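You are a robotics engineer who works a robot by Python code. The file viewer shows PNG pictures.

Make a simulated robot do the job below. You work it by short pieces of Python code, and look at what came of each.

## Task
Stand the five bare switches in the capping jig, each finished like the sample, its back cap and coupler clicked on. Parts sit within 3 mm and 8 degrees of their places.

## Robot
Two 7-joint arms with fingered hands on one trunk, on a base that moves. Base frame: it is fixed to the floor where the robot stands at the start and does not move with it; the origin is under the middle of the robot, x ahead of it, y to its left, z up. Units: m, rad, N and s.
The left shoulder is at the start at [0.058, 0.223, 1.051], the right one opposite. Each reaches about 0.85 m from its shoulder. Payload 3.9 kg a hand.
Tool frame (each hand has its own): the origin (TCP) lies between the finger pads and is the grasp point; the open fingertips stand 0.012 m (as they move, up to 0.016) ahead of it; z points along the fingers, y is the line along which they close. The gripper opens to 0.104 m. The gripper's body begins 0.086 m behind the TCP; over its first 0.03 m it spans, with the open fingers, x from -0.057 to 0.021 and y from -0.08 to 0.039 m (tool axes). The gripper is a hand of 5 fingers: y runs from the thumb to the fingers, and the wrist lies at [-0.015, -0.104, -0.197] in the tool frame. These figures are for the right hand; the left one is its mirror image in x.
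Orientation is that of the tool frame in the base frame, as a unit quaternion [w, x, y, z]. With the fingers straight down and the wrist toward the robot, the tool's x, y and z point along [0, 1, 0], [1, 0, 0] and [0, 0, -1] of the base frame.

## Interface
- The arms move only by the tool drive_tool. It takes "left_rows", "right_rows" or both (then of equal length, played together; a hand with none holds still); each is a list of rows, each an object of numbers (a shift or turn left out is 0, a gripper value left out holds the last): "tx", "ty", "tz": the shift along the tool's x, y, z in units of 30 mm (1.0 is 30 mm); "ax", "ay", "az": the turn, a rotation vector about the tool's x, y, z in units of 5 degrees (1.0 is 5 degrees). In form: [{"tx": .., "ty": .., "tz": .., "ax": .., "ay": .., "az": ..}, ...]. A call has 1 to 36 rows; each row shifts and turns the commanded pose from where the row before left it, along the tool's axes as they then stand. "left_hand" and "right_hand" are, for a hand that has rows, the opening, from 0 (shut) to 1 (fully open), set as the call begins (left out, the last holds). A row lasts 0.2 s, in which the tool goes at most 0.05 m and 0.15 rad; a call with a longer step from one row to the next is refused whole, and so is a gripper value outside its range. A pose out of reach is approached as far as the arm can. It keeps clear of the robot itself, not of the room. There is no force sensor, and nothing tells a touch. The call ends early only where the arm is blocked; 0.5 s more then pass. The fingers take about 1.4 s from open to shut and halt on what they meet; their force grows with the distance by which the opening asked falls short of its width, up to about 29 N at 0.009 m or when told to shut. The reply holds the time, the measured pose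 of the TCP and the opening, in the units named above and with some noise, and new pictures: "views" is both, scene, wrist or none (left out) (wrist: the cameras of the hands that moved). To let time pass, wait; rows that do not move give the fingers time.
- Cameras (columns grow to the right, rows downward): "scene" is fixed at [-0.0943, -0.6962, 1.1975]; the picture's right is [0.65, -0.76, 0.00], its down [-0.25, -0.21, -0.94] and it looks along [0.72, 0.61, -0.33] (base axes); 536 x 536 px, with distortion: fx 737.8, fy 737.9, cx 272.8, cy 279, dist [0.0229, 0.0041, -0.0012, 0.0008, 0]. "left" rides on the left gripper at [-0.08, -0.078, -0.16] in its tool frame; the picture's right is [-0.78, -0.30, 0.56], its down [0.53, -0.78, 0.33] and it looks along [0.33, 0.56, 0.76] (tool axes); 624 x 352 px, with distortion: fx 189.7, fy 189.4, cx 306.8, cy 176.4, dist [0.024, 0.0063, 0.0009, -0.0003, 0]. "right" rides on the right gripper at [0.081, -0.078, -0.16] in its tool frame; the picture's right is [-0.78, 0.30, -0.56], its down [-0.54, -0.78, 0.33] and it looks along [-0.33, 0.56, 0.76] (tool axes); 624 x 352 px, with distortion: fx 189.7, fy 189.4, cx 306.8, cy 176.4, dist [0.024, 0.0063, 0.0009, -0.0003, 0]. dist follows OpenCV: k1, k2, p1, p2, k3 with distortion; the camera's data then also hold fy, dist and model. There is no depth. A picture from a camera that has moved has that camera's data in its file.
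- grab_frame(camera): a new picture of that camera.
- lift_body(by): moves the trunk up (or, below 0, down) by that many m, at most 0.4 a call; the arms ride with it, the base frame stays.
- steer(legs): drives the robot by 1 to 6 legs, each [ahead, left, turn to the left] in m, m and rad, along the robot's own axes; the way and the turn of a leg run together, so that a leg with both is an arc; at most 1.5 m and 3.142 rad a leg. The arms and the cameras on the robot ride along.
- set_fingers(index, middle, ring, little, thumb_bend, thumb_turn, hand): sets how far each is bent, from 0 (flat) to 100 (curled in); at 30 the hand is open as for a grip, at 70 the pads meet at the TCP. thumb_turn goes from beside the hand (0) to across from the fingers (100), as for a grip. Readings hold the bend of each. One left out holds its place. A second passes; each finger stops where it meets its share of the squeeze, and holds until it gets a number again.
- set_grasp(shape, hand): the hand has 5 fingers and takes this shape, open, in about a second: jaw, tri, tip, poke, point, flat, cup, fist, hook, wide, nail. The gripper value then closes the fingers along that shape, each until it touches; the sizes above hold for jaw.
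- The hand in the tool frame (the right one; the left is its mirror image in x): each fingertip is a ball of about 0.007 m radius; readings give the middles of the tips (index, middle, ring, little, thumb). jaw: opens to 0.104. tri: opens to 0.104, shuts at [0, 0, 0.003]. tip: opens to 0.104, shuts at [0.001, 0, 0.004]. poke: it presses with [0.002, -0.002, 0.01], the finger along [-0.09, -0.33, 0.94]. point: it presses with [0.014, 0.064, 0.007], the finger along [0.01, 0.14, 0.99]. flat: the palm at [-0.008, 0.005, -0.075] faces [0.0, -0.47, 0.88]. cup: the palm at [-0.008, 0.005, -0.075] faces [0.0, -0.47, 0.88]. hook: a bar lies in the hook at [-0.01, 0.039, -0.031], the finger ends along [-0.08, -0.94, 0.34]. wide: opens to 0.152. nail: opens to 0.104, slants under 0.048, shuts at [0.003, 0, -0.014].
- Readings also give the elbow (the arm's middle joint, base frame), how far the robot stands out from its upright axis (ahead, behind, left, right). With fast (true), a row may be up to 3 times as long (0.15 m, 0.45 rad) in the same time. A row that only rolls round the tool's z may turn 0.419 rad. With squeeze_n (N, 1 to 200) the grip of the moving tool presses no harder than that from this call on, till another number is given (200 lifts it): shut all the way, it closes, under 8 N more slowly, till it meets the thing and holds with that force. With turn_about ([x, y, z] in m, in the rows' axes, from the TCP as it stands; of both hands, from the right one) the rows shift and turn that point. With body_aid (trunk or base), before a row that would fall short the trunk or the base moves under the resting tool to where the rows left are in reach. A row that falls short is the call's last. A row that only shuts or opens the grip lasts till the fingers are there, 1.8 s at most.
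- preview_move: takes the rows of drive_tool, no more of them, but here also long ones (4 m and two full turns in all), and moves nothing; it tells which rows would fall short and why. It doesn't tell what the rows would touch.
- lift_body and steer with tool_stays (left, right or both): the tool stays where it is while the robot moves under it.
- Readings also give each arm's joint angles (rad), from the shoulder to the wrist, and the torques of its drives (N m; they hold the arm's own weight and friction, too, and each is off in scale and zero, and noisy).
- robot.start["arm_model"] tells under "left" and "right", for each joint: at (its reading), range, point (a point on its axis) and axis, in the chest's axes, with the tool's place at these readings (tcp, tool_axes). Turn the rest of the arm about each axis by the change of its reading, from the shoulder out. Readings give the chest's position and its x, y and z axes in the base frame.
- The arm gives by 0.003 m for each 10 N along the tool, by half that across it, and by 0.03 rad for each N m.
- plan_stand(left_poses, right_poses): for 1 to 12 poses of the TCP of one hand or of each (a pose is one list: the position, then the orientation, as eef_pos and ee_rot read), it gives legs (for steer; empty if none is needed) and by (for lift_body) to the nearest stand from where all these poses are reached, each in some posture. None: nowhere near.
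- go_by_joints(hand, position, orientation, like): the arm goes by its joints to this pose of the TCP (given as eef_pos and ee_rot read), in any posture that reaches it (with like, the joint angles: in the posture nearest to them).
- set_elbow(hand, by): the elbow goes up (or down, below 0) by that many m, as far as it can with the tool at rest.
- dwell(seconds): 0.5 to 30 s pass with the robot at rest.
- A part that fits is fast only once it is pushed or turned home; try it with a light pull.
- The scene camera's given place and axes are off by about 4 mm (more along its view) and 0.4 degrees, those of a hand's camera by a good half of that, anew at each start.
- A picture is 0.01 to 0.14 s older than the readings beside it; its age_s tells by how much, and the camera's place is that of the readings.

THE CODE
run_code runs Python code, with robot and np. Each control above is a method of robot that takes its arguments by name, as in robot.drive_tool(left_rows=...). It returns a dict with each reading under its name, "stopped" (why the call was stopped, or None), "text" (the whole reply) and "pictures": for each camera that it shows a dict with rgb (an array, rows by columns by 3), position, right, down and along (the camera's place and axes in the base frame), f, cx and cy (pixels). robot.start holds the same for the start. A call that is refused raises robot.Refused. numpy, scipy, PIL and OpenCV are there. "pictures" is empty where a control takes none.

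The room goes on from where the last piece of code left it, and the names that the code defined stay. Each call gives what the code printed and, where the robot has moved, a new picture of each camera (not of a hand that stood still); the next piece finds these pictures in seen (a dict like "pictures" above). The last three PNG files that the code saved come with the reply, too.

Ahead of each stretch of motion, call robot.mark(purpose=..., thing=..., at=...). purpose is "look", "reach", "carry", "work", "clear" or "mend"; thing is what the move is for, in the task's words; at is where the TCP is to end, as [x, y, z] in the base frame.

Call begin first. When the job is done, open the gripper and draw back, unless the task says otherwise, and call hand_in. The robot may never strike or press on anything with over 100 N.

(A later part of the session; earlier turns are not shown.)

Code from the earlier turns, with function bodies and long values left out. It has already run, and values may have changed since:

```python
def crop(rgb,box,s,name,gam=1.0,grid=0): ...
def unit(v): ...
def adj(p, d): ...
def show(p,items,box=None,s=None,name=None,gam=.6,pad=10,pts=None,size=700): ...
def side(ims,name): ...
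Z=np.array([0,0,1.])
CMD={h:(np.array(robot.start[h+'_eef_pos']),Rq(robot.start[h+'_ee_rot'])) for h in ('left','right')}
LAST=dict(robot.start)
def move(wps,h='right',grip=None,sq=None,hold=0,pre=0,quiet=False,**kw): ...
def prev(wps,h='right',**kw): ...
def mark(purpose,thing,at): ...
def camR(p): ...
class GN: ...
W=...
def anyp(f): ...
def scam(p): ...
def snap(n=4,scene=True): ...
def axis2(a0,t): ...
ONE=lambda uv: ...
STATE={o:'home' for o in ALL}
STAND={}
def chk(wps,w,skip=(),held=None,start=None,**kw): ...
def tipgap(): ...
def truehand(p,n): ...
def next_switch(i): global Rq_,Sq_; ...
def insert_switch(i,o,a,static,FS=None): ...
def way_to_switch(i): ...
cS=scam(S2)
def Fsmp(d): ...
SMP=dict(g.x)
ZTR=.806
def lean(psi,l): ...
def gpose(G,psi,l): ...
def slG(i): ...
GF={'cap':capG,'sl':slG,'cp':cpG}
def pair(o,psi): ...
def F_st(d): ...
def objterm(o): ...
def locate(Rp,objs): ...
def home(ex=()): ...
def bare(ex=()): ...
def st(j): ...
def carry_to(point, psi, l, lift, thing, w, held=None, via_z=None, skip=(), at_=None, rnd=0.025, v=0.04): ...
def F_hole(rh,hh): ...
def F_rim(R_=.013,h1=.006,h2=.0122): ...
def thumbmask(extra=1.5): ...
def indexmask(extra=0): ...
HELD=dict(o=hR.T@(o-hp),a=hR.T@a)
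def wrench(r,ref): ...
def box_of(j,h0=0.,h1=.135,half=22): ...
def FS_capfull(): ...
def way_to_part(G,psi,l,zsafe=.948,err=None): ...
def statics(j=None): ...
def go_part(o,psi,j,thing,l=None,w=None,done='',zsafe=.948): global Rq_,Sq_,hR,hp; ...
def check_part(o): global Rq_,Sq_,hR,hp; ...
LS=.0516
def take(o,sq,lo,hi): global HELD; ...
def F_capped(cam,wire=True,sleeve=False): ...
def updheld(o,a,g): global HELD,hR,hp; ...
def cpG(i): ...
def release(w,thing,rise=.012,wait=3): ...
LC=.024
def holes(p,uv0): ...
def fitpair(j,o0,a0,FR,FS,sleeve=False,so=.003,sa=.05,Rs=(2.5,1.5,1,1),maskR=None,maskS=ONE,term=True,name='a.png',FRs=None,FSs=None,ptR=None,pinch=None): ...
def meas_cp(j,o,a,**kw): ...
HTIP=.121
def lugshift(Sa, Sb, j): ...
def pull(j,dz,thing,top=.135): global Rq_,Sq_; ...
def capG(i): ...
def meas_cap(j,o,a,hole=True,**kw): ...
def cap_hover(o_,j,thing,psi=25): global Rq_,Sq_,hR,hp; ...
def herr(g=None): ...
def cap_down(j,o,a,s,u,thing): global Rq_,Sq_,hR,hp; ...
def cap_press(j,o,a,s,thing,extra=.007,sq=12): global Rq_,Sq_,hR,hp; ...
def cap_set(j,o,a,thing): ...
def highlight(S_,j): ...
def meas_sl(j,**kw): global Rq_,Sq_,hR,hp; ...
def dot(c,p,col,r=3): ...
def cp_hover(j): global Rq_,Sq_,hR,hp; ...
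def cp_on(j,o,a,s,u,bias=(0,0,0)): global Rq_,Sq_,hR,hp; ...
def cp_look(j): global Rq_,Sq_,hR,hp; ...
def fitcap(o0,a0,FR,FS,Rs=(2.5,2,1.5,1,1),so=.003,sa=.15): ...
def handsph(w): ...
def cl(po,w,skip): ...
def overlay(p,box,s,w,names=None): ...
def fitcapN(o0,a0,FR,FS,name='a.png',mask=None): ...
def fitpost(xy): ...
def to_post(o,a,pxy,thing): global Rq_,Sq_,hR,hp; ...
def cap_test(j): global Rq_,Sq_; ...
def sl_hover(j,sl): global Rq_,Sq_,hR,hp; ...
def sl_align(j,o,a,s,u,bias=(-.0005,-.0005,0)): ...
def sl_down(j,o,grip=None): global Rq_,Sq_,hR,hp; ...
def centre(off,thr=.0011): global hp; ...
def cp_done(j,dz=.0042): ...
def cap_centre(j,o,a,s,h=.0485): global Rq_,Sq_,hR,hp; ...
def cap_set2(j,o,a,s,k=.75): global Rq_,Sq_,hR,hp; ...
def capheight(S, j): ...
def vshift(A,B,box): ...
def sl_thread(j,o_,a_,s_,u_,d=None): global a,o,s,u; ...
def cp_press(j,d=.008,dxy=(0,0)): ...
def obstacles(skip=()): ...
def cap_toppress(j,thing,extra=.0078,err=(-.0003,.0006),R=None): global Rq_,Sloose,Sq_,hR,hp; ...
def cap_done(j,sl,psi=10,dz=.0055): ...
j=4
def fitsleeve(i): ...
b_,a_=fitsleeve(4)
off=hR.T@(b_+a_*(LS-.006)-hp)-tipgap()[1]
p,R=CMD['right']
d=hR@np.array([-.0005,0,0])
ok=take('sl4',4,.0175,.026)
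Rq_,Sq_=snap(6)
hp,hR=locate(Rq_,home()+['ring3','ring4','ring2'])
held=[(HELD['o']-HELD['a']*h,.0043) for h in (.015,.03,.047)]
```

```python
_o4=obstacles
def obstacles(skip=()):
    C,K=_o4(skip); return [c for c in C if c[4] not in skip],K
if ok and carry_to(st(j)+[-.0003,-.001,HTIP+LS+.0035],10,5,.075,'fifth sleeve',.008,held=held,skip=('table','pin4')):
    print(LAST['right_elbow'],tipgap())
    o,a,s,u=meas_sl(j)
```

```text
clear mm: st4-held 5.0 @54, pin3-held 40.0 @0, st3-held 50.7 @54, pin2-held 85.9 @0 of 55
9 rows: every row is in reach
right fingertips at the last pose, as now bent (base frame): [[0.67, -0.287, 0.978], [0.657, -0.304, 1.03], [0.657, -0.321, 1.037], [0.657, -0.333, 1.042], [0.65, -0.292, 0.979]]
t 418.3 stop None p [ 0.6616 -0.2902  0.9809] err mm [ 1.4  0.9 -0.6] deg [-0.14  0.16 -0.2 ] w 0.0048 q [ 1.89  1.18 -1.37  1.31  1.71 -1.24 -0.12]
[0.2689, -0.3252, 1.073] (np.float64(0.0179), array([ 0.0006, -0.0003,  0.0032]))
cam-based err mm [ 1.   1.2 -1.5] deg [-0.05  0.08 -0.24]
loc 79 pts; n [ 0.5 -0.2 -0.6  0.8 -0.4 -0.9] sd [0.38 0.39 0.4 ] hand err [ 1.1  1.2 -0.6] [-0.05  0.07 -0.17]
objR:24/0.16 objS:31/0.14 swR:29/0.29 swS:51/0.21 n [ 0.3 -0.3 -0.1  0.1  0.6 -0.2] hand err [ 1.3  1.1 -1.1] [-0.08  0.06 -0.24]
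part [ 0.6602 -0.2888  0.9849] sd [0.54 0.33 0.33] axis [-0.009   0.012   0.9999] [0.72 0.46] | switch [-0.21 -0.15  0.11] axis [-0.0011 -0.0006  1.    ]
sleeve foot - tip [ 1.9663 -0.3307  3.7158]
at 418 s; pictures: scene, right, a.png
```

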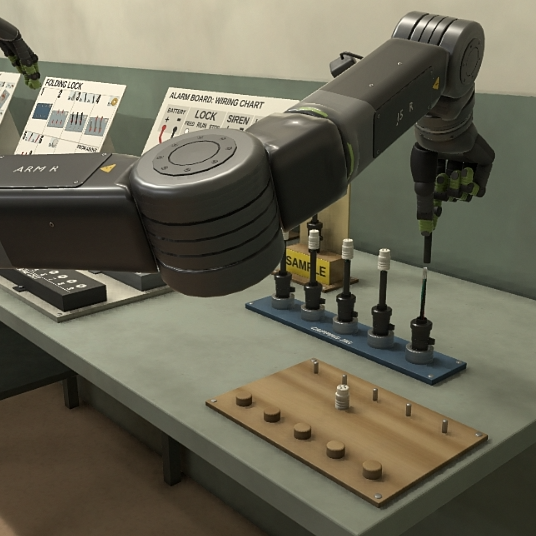

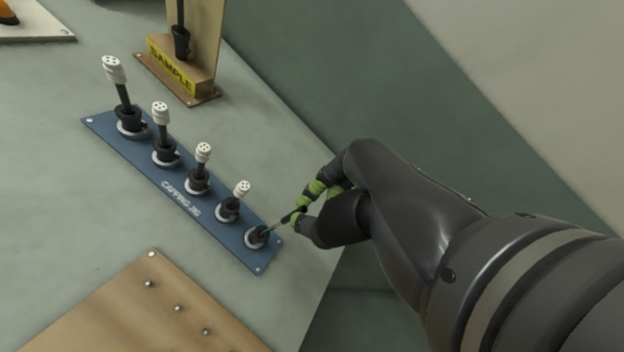

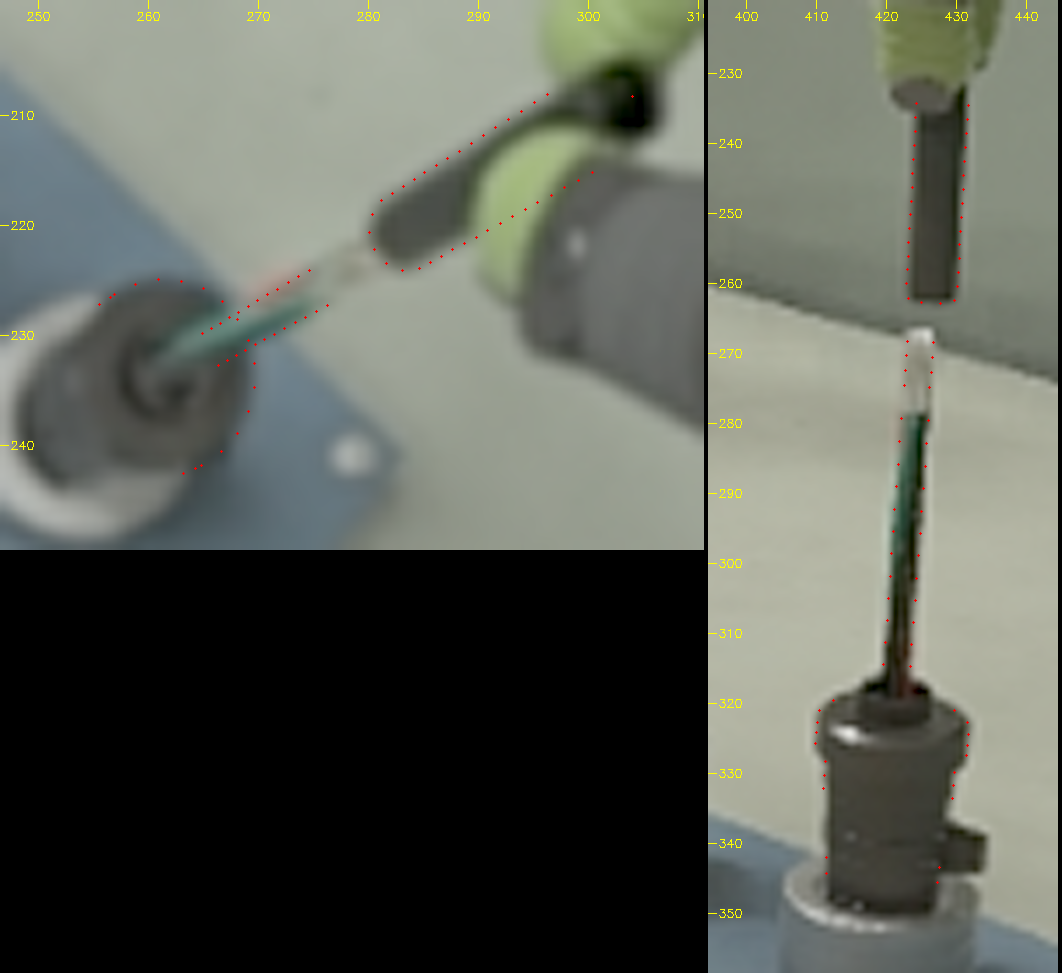

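```python
o,a,s,u=sl_align(4,o,a,s,u,bias=(.0002,0,0))
```

```text
in hand {'o': array([ 0.0018, -0.0008, -0.0043]), 'a': array([ 0.0971,  0.0349, -0.9947])}
t 418.9 stop None p [ 0.6601 -0.2913  0.9795] err mm [ 1.3  0.  -0.8] deg [-0.28 -0.06 -0.25] w 0.0048 q [ 1.88  1.18 -1.37  1.31  1.72 -1.24 -0.13]
cam-based err mm [ 1.6  0.8 -0.7] deg [-0.39 -0.07 -0.21]
loc 83 pts; n [ 0.  -0.5 -0.2  1.  -0.6 -0.5] sd [0.38 0.39 0.4 ] hand err [ 2.   1.3 -0.3] [-0.36 -0.09 -0.14]
objR:24/0.09 objS:31/0.12 swR:30/0.27 swS:51/0.21 n [-0.3 -0.5  0.1  0.7  0.1  0.2] hand err [ 2.   1.4 -0.6] [-0.37 -0.11 -0.2 ]
part [ 0.6599 -0.2888  0.983 ] sd [0.47 0.31 0.34] axis [-0.0028  0.0064  1.    ] [0.61 0.42] | switch [-0.09 -0.08  0.1 ] axis [-0.0005 -0.0001  1.    ]
sleeve foot - tip [ 1.2294 -0.1363  1.8678]
at 419 s; pictures: scene, a.png
```

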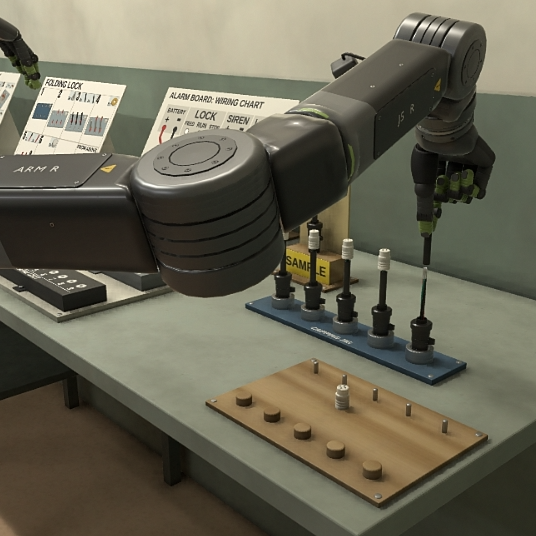

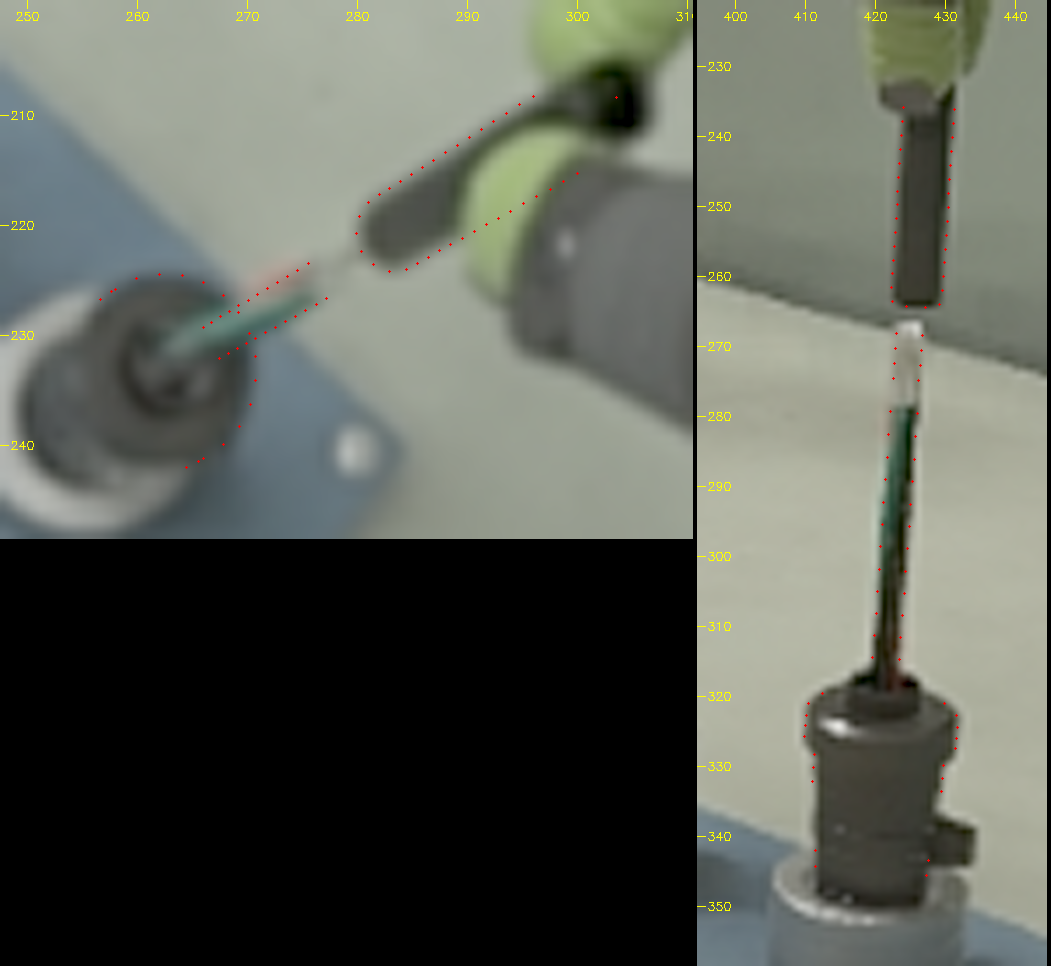

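```python
ok=sl_thread(4,o,a,s,u,d=(-.0012,.0002,0))
```

```text
in hand {'o': array([ 0.0016, -0.0006, -0.0032]), 'a': array([ 0.0985,  0.0353, -0.9945])}
t 420.4 stop None p [ 0.6574 -0.2897  0.9664] err mm [-0.2  1.4  1.1] deg [-0.28 -0.06 -0.25] w 0.0062 q [ 1.85  1.19 -1.37  1.34  1.72 -1.21 -0.12]
cam-based err mm [1.3 2.3 0.5] deg [-0.34 -0.08 -0.19]
loc 77 pts; n [ 0.6  0.2 -0.2  0.2  0.1 -0.7] sd [0.37 0.38 0.39] hand err [1.3 1.7 0.9] [-0.37 -0.09 -0.16]
objR:23/0.12 objS:31/0.12 swR:29/0.37 swS:43/0.22 n [ 0.3  0.1  0.  -0.4  0.7 -0.4] hand err [1.4 1.8 0.7] [-0.39 -0.09 -0.2 ]
part [ 0.6578 -0.2879  0.9698] sd [0.48 0.31 0.33] axis [0.0164 0.0198 0.9997] [0.62 0.43] | switch [-0.79 -0.28  0.09] axis [-0.0031  0.0006  1.    ]
sleeve foot - tip [ -0.7978   0.2217 -11.2975]
(np.float64(0.018099999999999998), array([ 0.0007, -0.0004,  0.0029]))
in hand {'o': array([ 0.002 , -0.0008, -0.0037]), 'a': array([ 0.1078,  0.0561, -0.9926])}
t 422.8 stop None p [ 0.6597 -0.2907  0.9034] err mm [2.1 0.4 1. ] deg [-0.28 -0.06 -0.25] w 0.0062 q [ 1.72  1.23 -1.38  1.38  1.71 -1.06 -0.14]
cam-based err mm [1.3 0.9 1.9] deg [-0.23 -0.17 -0.23]
loc 25 pts; n [-0.3 -0.1  0.   0.1 -0.3  0.1] sd [0.38 0.35 0.6 ] hand err [1.2 1.3 1.8] [-0.22 -0.16 -0.23]
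sleeve top above key end by hand pose [-1.2298  0.5531 99.6166] (np.float64(0.018099999999999998), array([ 0.0007, -0.0004,  0.0029]))
at 423 s; pictures: scene, right, b.png, a.png
```

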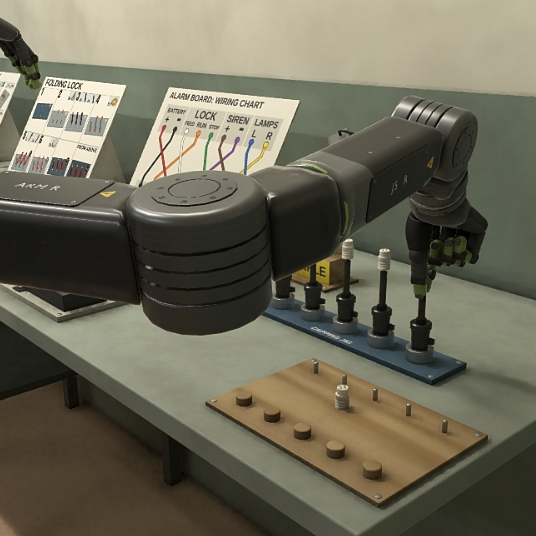

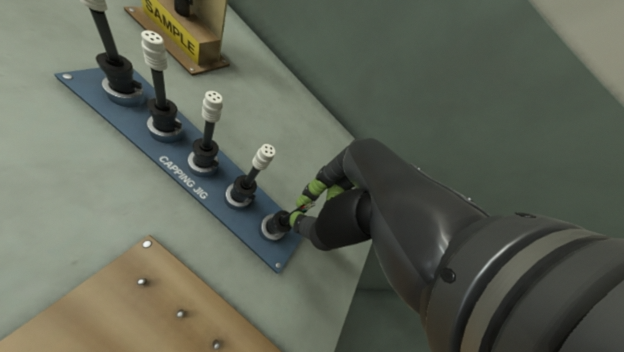

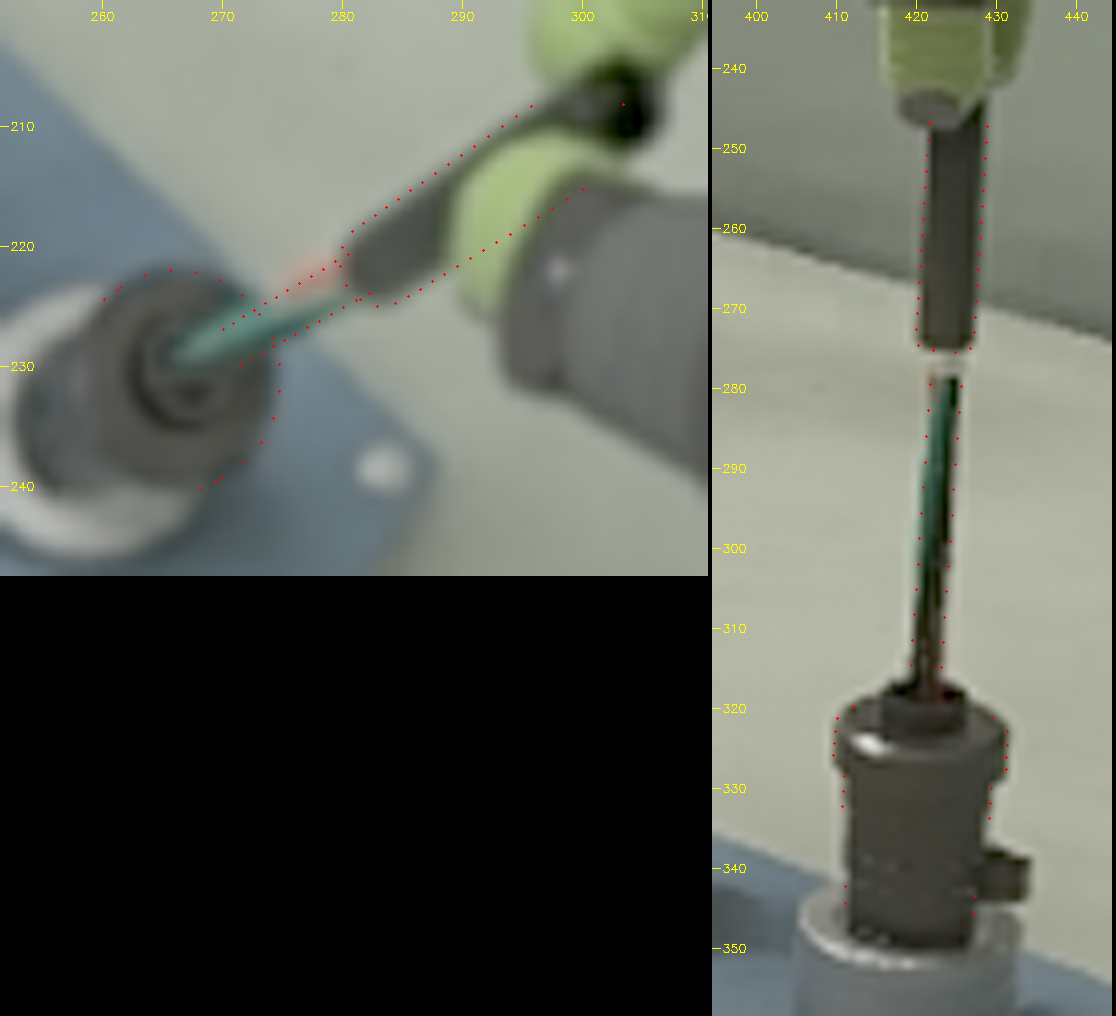

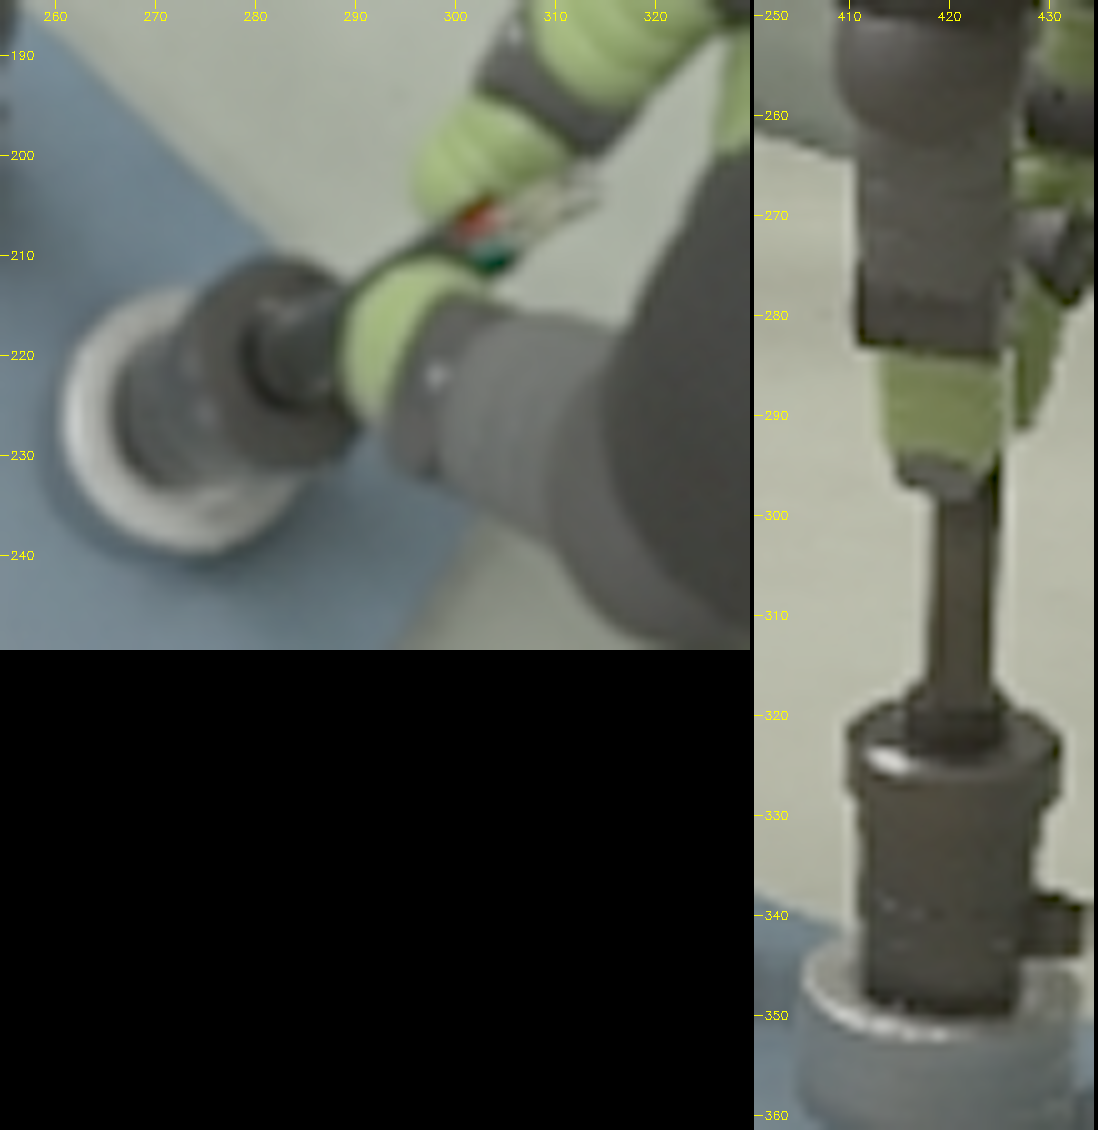

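```python
STAND[4]='sl'
release(.025,'fifth sleeve')
def check_part(o):
    global Rq_,Sq_,hp,hR
    t_=o[:-1]; i=int(o[-1]); G=GF[t_](i)
    Rq_,Sq_=snap(5); hp,hR=locate(Rq_,[o,'ring1','ring2','ring3']); gap,mid_=tipgap()
    off=hR.T@(G-hp)-mid_; print('part - pinch (tool mm)',(off*1000).round(1),'gap',gap,'elbow',LAST['right_elbow'])
    ks,fn=objterm(o); it=[fn(None,*[np.array(W[k],float) for k in ks])[1:]]
    side([show(adj(Rq_,W['R']+locate.n),it,pad=25,size=650),show(scam(Sq_),it,pad=25,size=650)],'a.png'); return off
wps=go_part('cp2',10,4,'fifth coupler')
if wps:
    move(wps,rnd=.015); off=check_part('cp2')
```

```text
clear mm: st4-ixT 6.3 @0, pin2-ixT 17.6 @50, pin1-ixD 19.7 @50, post2-thIP 35.9 @50 of 51
9 rows: every row is in reach
right fingertips at the last pose, as now bent (base frame): [[0.522, -0.281, 0.824], [0.498, -0.286, 0.876], [0.498, -0.302, 0.886], [0.498, -0.312, 0.895], [0.482, -0.288, 0.825]]
t 427.3 stop None p [ 0.4999 -0.2845  0.8285] err mm [-0.9  1.3  0.6] deg [ 0.13 -0.21 -0.39] w 0.0246 q [ 1.58  1.71 -1.51  2.06  1.35 -0.84  0.09]
cam-based err mm [-1.9  1.7  1.3] deg [ 0.12 -0.11 -0.3 ]
loc 49 pts; n [-0.  -0.9  1.   0.1  0.   0.1] sd [0.29 0.31 0.41] hand err [-0.6  2.   0.8] [ 0.13 -0.12 -0.3 ]
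part - pinch (tool mm) [-1.4 -0.2  0.9] gap 0.0393 elbow [0.0967, -0.3379, 1.0566]
at 427 s; pictures: scene, right, a.png
```

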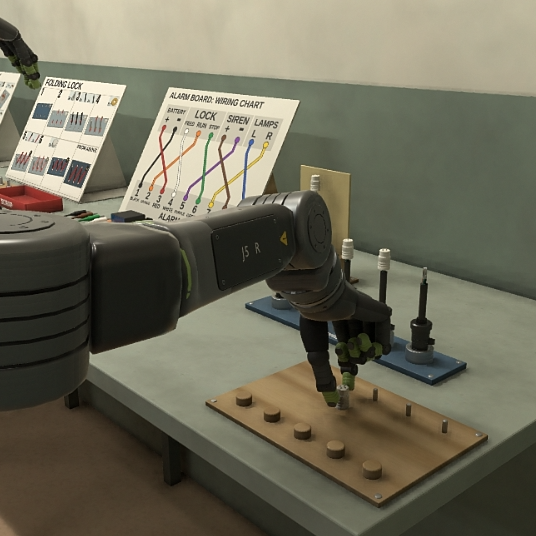

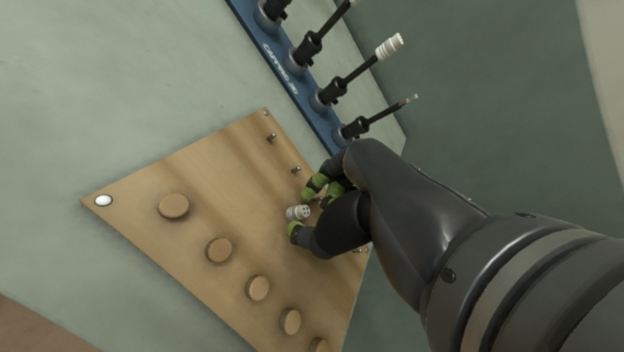

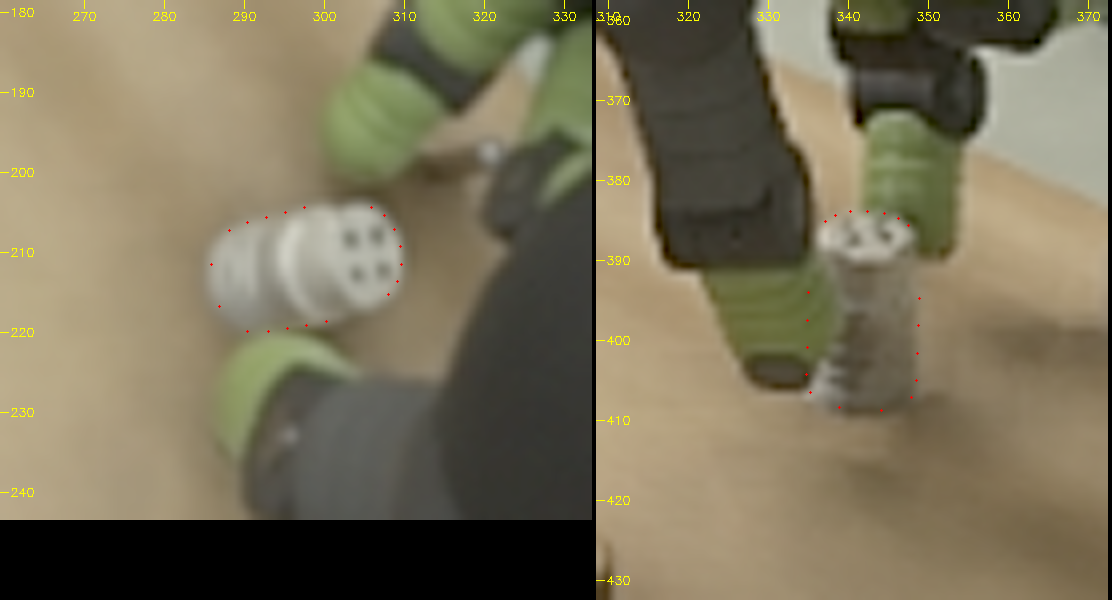

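```python
centre(off)
if take('cp2',7,.021,.029):
    o,a,s,u=cp_hover(4)
```

```text
t 429.1 stop None p [ 0.5006 -0.2851  0.8288] err mm [-0.4  2.1  0.9] deg [ 0.12 -0.2  -0.23] w 0.0088 q [ 1.58  1.71 -1.51  2.05  1.35 -0.84  0.09]
tips 0.0238 [ 0.0006 -0.0017  0.0038] [0.0015, 0.0102, 0.0047] [-0.0002, -0.0136, 0.0029]
clear mm: st4-held 5.7 @52, pin2-ixT 24.8 @0, pin1-ixT 33.6 @0, st3-ixT 46.6 @52 of 53
9 rows: every row is in reach
right fingertips at the last pose, as now bent (base frame): [[0.671, -0.284, 0.954], [0.658, -0.288, 1.009], [0.657, -0.304, 1.019], [0.658, -0.314, 1.026], [0.648, -0.289, 0.955]]
t 431.4 stop None p [ 0.6604 -0.2859  0.9583] err mm [-0.1  2.2  0.9] deg [ 0.07  0.01 -0.23] w 0.0055 q [ 1.86  1.18 -1.38  1.49  1.46 -1.22 -0.02]
[0.2663, -0.329, 1.0681] (np.float64(0.0229), array([ 0.0011, -0.0012,  0.004 ]))
cam-based err mm [0.3 2.3 1.2] deg [ 0.04 -0.08 -0.27]
loc 33 pts; n [-0.1 -0.1  0.2  0.1 -0.   0.1] sd [0.42 0.37 0.59] hand err [0.5 2.4 1. ] [ 0.05 -0.09 -0.27]
holes [304.8333 211.9167]
objR:12/0.11 objS:11/0.13 swR:28/0.26 swS:47/0.19 n [-0.2 -0.2  0.2 -0.   0.1 -0.1] hand err [0.5 2.5 1. ] [ 0.03 -0.08 -0.27]
part [ 0.6596 -0.2881  0.9593] sd [0.4  0.35 0.35] axis [-0.0117 -0.0249  0.9996] [0.97 1.12] | switch [-0.19 -0.07  0.1 ] axis [-0.002  -0.0005  1.    ]
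coupler foot - tip [1.349  1.5046 5.7869]
at 431 s; pictures: scene, right, a.png
```

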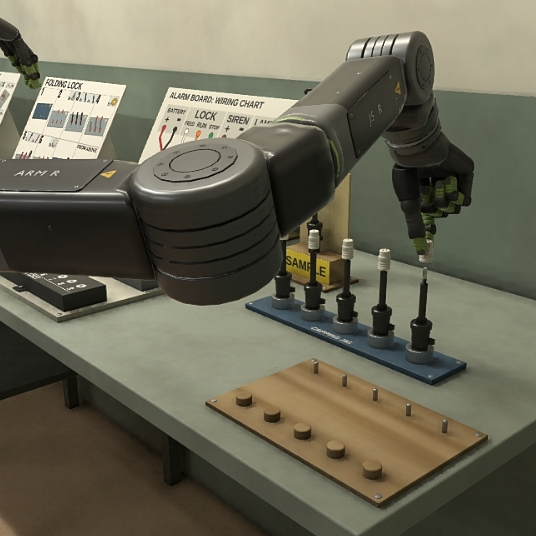

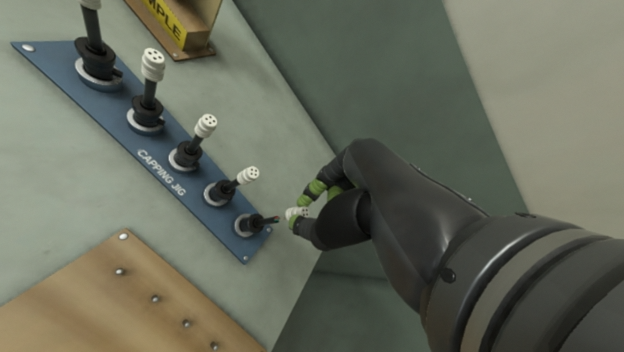

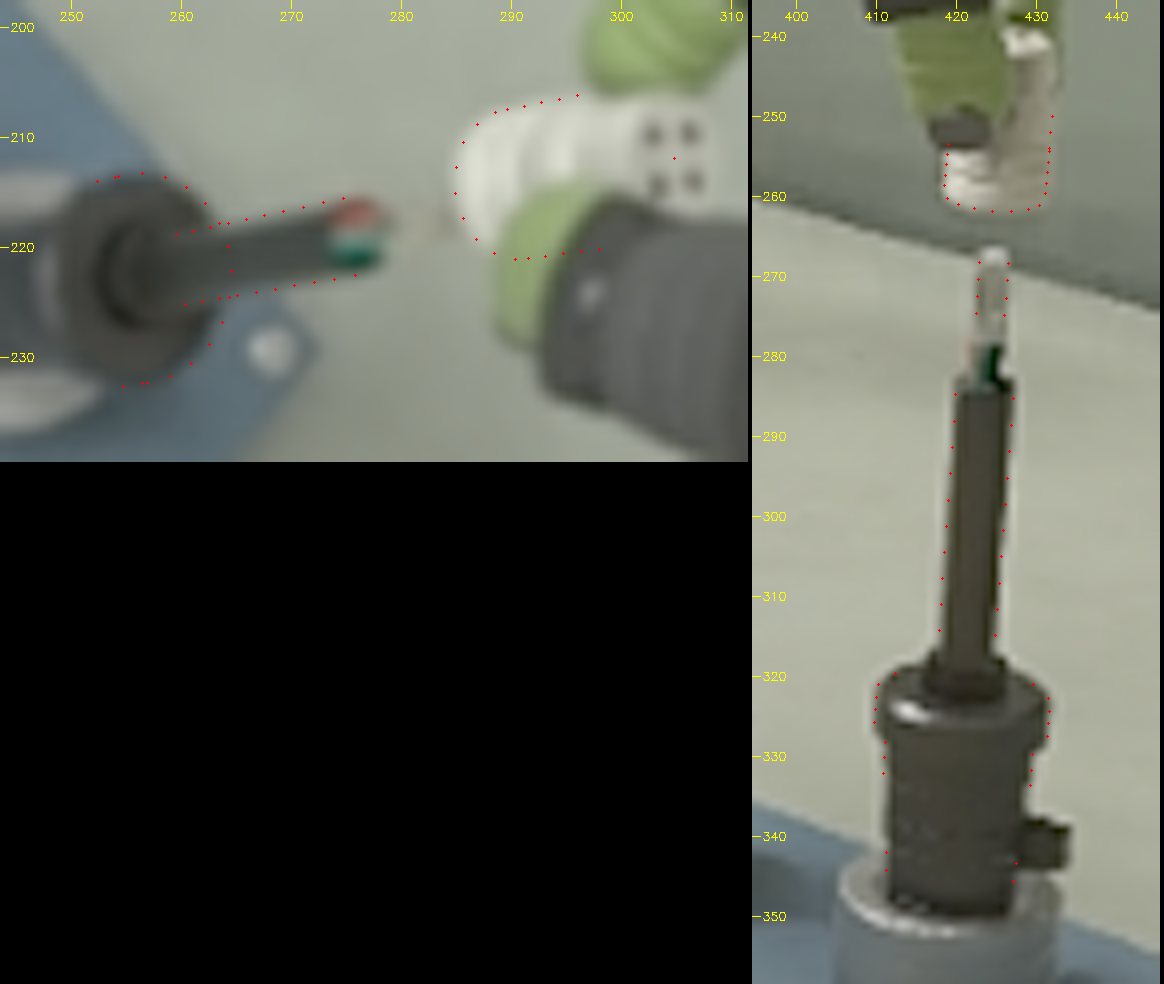

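```python
o,a,s,u=cp_on(4,o,a,s,u,bias=(-.0002,.0006,0))
```

```text
in hand {'o': array([-0.0023, -0.0019, -0.0006]), 'a': array([-0.1593, -0.0118, -0.9872])}
t 433.1 stop None p [ 0.6596 -0.2876  0.9356] err mm [0.5 1.2 0.5] deg [-0.06 -0.07 -0.17] w 0.0055 q [ 1.81  1.2  -1.39  1.52  1.44 -1.17 -0.01]
cam-based err mm [-0.3  2.   1.5] deg [ 0.11 -0.28 -0.21]
loc 32 pts; n [ 0.  -0.4  0.4  0.4  0.1  0.2] sd [0.41 0.35 0.59] hand err [0.3 2.2 1.4] [ 0.13 -0.31 -0.2 ]
holes [304.7917 211.875 ]
objR:12/0.15 objS:11/0.33 swR:30/0.26 swS:39/0.18 n [ 0.  -0.5  0.3  0.3  0.1  0. ] hand err [0.3 2.2 1.4] [ 0.12 -0.3  -0.2 ]
part [ 0.6583 -0.2893  0.9369] sd [0.4  0.36 0.4 ] axis [-0.003  -0.0157  0.9999] [1.   1.14] | switch [-0.4  -0.16  0.15] axis [-0.0023 -0.0013  1.    ]
coupler top - key end [ -0.2006  -0.2828 128.3135] (np.float64(0.0229), array([ 0.0011, -0.0012,  0.004 ]))
at 433 s; pictures: scene, right, a.png
```

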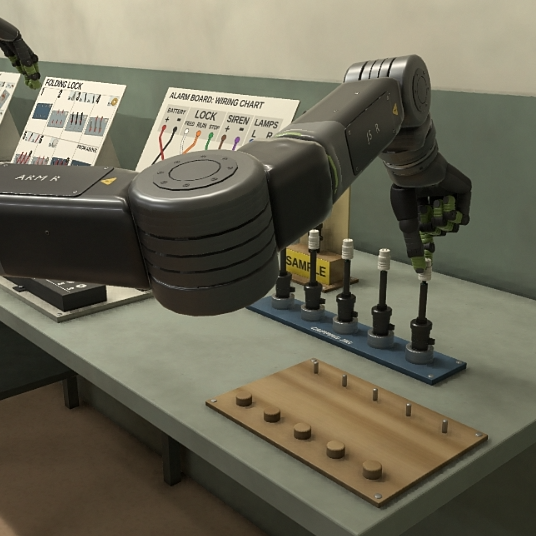

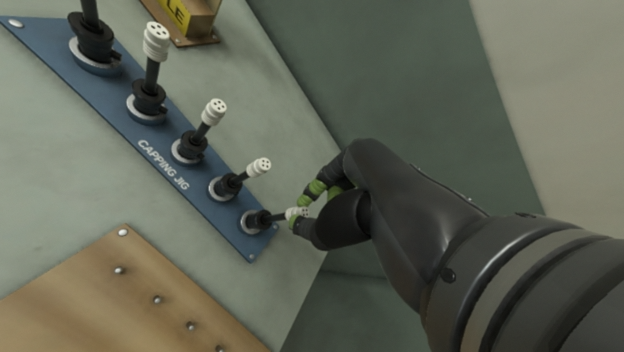

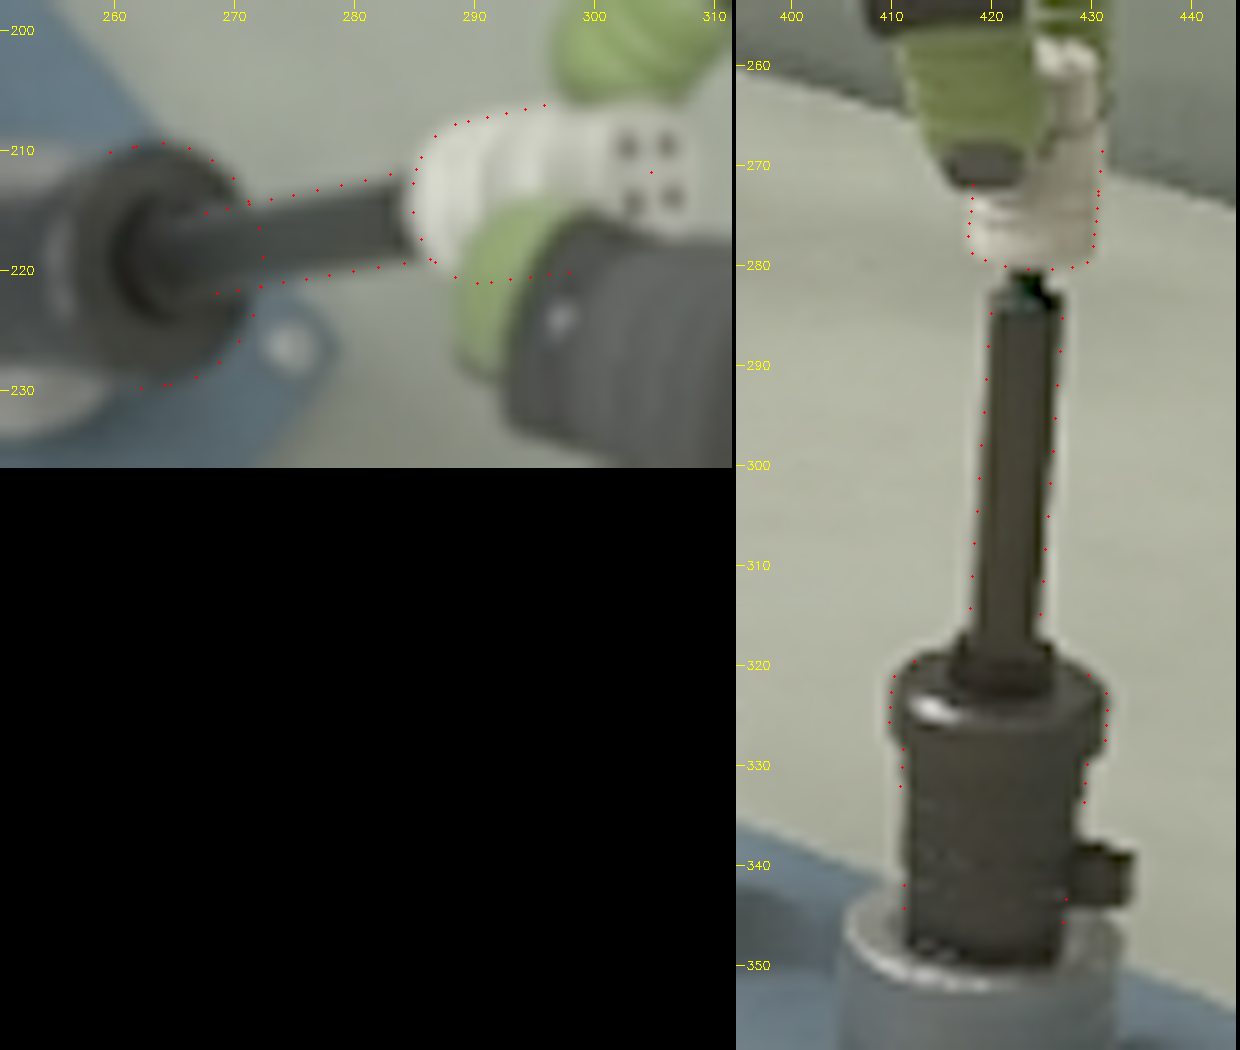

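```python
p,R=CMD['right']; ref=dict(LAST); pe=p+[-.0006,-.0003,-.0078]; mark('work','press the fifth coupler home',pe)
move([(pe,R)],v=.0025,sq=9,grip=0,pre=1,hold=2); print('force',wrench(LAST,ref))
o,a,s,u=cp_look(4)
if (o-s)[2]<.1268 and tipgap()[0]>.02: pull(4,.0105,'fifth coupler')
```

```text
t 434.8 stop None p [ 0.6605 -0.2858  0.9327] err mm [2.  3.3 5.4] deg [ 0.07 -0.64 -0.29] w 0.008 q [ 1.8   1.21 -1.39  1.52  1.43 -1.15 -0.01]
force [1.  0.6 5.8]
cam-based err mm [0.6 1.4 4.8] deg [ 0.02 -0.56 -0.33]
loc 34 pts; n [ 0.  -1.1  0.3  1.   0.1  0.4] sd [0.4  0.35 0.58] hand err [1.7 2.1 4.9] [ 0.06 -0.61 -0.31]
holes [306. 212.]
objR:12/0.16 objS:11/0.40 swR:29/0.32 swS:39/0.18 n [ 0.1 -1.1  0.2  1.1  0.2  0.2] hand err [1.7 2.2 5. ] [ 0.05 -0.61 -0.3 ]
part [ 0.6588 -0.2898  0.9346] sd [0.4  0.36 0.39] axis [ 0.0071 -0.0217  0.9997] [1.02 1.14] | switch [-0.39 -0.49  0.12] axis [-0.001  -0.0037  1.    ]
coupler top - key end [  0.2552  -0.4441 126.0188] (np.float64(0.0232), array([ 0.0006, -0.0014,  0.004 ]))
t 436.3 stop None p [ 0.6589 -0.2873  0.9377] err mm [ 0.4  1.8 -0.1] deg [ 0.05 -0.32 -0.32] w 0.0078 q [ 1.81  1.2  -1.38  1.52  1.44 -1.18 -0.01]
cam-based err mm [ 0.5  2.8 -0.4] deg [ 0.12 -0.18 -0.25]
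switch came up by 0.5 mm
at 436 s; pictures: scene, a.png, b.png
```

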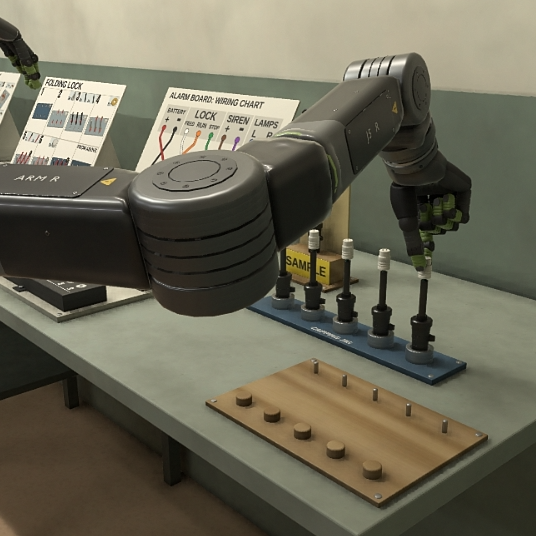

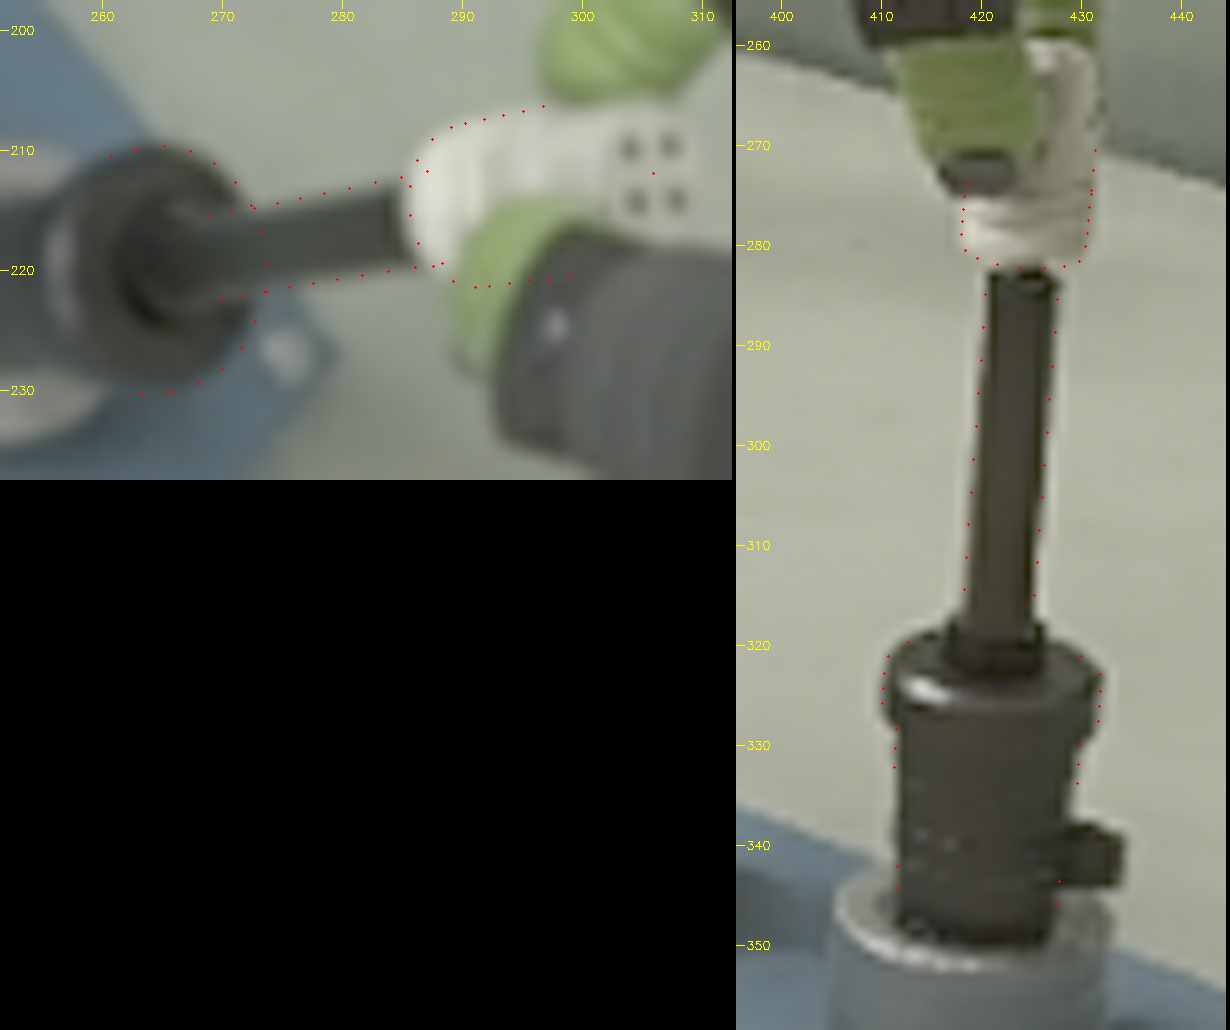

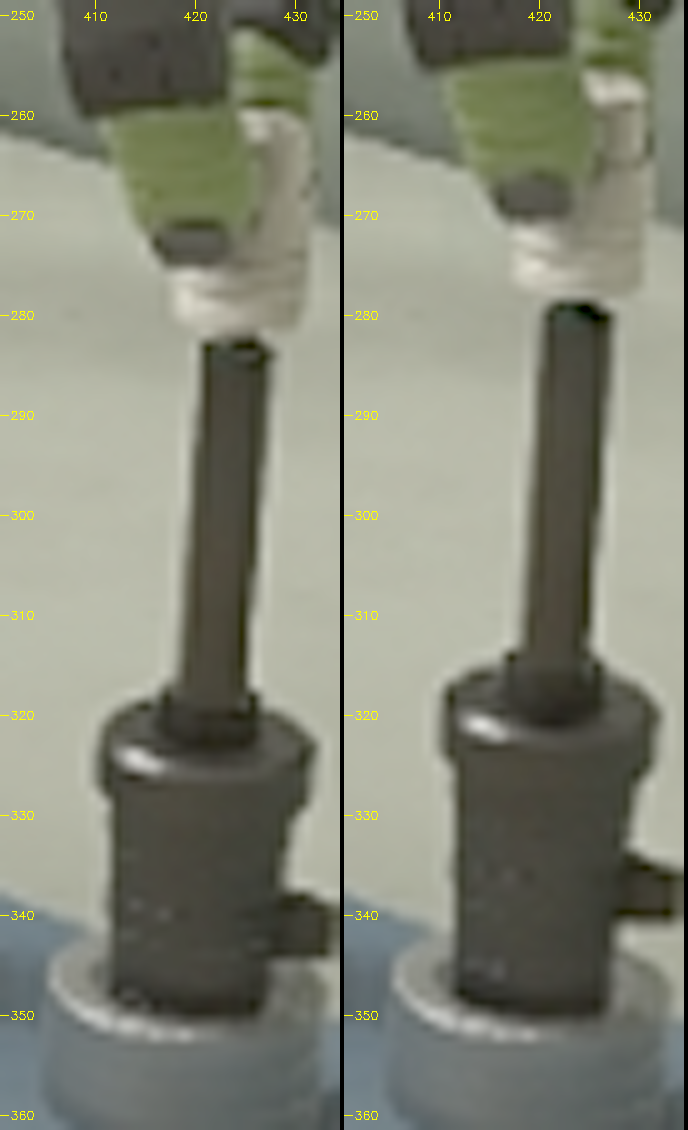

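```python
p,R=CMD['right']; mark('work','fifth coupler',p-[0,0,.0052])
move([(p-[0,0,.0052],R)],v=.004,quiet=True); STAND[4]='cp'
p,R=CMD['right']; pe=np.array([.60,-.29,1.10]); Re=lean(10,0)
wps=[(p+[0,0,.05],R),(pe,Re)]
t=prev(wps,rnd=.02); c=chk(wps,.06,skip=('table',),rnd=.02)
if 'every row' in t and c>.002:
    mark('clear','fifth coupler',pe)
    move(wps,grip=1.0,sq=200,pre=3,rnd=.02,v=.03); print(LAST['right_elbow'],tipgap())
```

```text
7 rows: every row is in reach
right fingertips at the last pose, as now bent (base frame): [[0.61, -0.285, 1.097], [0.6, -0.296, 1.16], [0.599, -0.313, 1.166], [0.602, -0.325, 1.171], [0.587, -0.29, 1.098]]
clear mm: st4-mD 21.3 @0, st3-ixD 46.3 @0, st2-ixP 97.3 @0, ring4-ixT 105.0 @0 of 37
t 444.7 stop None p [ 0.5996 -0.2878  1.1004] err mm [-0.4  2.2  0.4] deg [ 0.    0.   -0.18] w 0.0981 q [ 2.07  1.16 -1.22  1.35  1.61 -1.6  -0.06]
[0.2631, -0.3232, 1.1074] (np.float64(0.119), array([ 0.0006, -0.0012,  0.0016]))
at 445 s; pictures: scene, right
```

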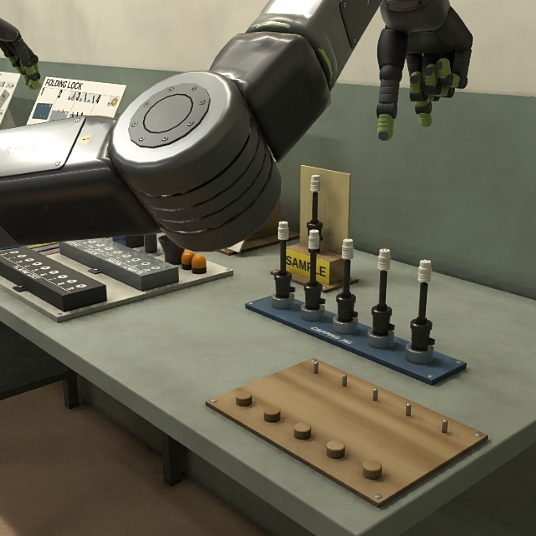

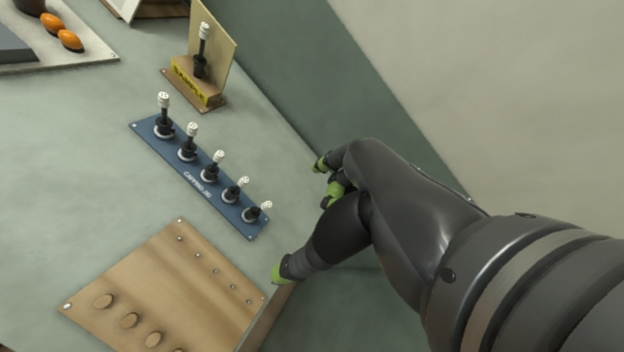

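```python
Rq_,Sq_=snap(12); hp,hR=locate(Rq_,['ring%d'%k for k in range(5)]); camR=adj(Rq_,W['R']+locate.n); cS=scam(Sq_)
items=[]
for j in range(5):
    g=GN(); g.var('s',st(j),[.001,.001,.0003]); g.var('u',[0,0],.02); g.var('h',[.126],.003); g.var('b',[0],.2); g.var('b2',[0],.2); g.var('b3',[0],.2)
    Fc=[anyp(('c',-LC,.0075,(-1.2,1.2),7)),anyp(('l',-.021,.0075,-.011,.0075,4)),anyp(('c',0,.0061,(2.1,4.2),6))]
    g.edge(['s','u'],lambda s,u:(cS,s,axis2(Z,u),F_capped('S',sleeve=True)),'S','b',mask=ONE)
    g.edge(['s','u'],lambda s,u:(camR,s,axis2(Z,u),F_capped('R',sleeve=True)),'R','b3',mask=ONE)
    g.edge(['s','u','h'],lambda s,u,h:(cS,s+axis2(Z,u)*h[0],axis2(Z,u),Fc),'S','b2',mask=ONE)
    g.solve((2,1.5,1,1)); s_=g.x['s']; u_=axis2(Z,g.x['u'])
    print(j,'off ring mm',((s_[:2]-W['ring%d'%j])*1000).round(1),'lean deg %.1f'%np.degrees(np.arccos(u_[2])),'cap',capheight(Sq_,j),'coupler top %.1f'%(g.x['h'][0]*1000))
print(SMP)
crop(Sq_['rgb'],(235,160,475,390),5,'a.png',.6,20);
crop(Rq_['rgb'],(120,10,290,245),4,'b.png',.7,20);
```

```text
cam-based err mm [ 0.6  2.3 -0.7] deg [-0.02  0.   -0.09]
loc 81 pts; n [ 0.5  0.1 -0.1  0.1  0.5 -0.4] sd [0.5  0.47 0.54] hand err [ 0.7  1.8 -0.3] [-0.05 -0.02 -0.08]
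Traceback (most recent call last):
  File "code181", line 1, in <module>
    Rq_,Sq_=snap(12); hp,hR=locate(Rq_,['ring%d'%k for k in range(5)]); camR=adj(Rq_,W['R']+locate.n); cS=scam(Sq_)
                                                                                                          ~~~~^^^^^
  File "code22", line 2, in scam
    def scam(p): return adj(p,W['S'])
                        ~~~^^^^^^^^^^
  File "code6", line 52, in adj
    q={k:v for k,v in p.items()}; M=camR(p)
                                    ~~~~^^^
TypeError: 'dict' object is not callable
at 451 s; pictures: none, as the robot has not moved
```

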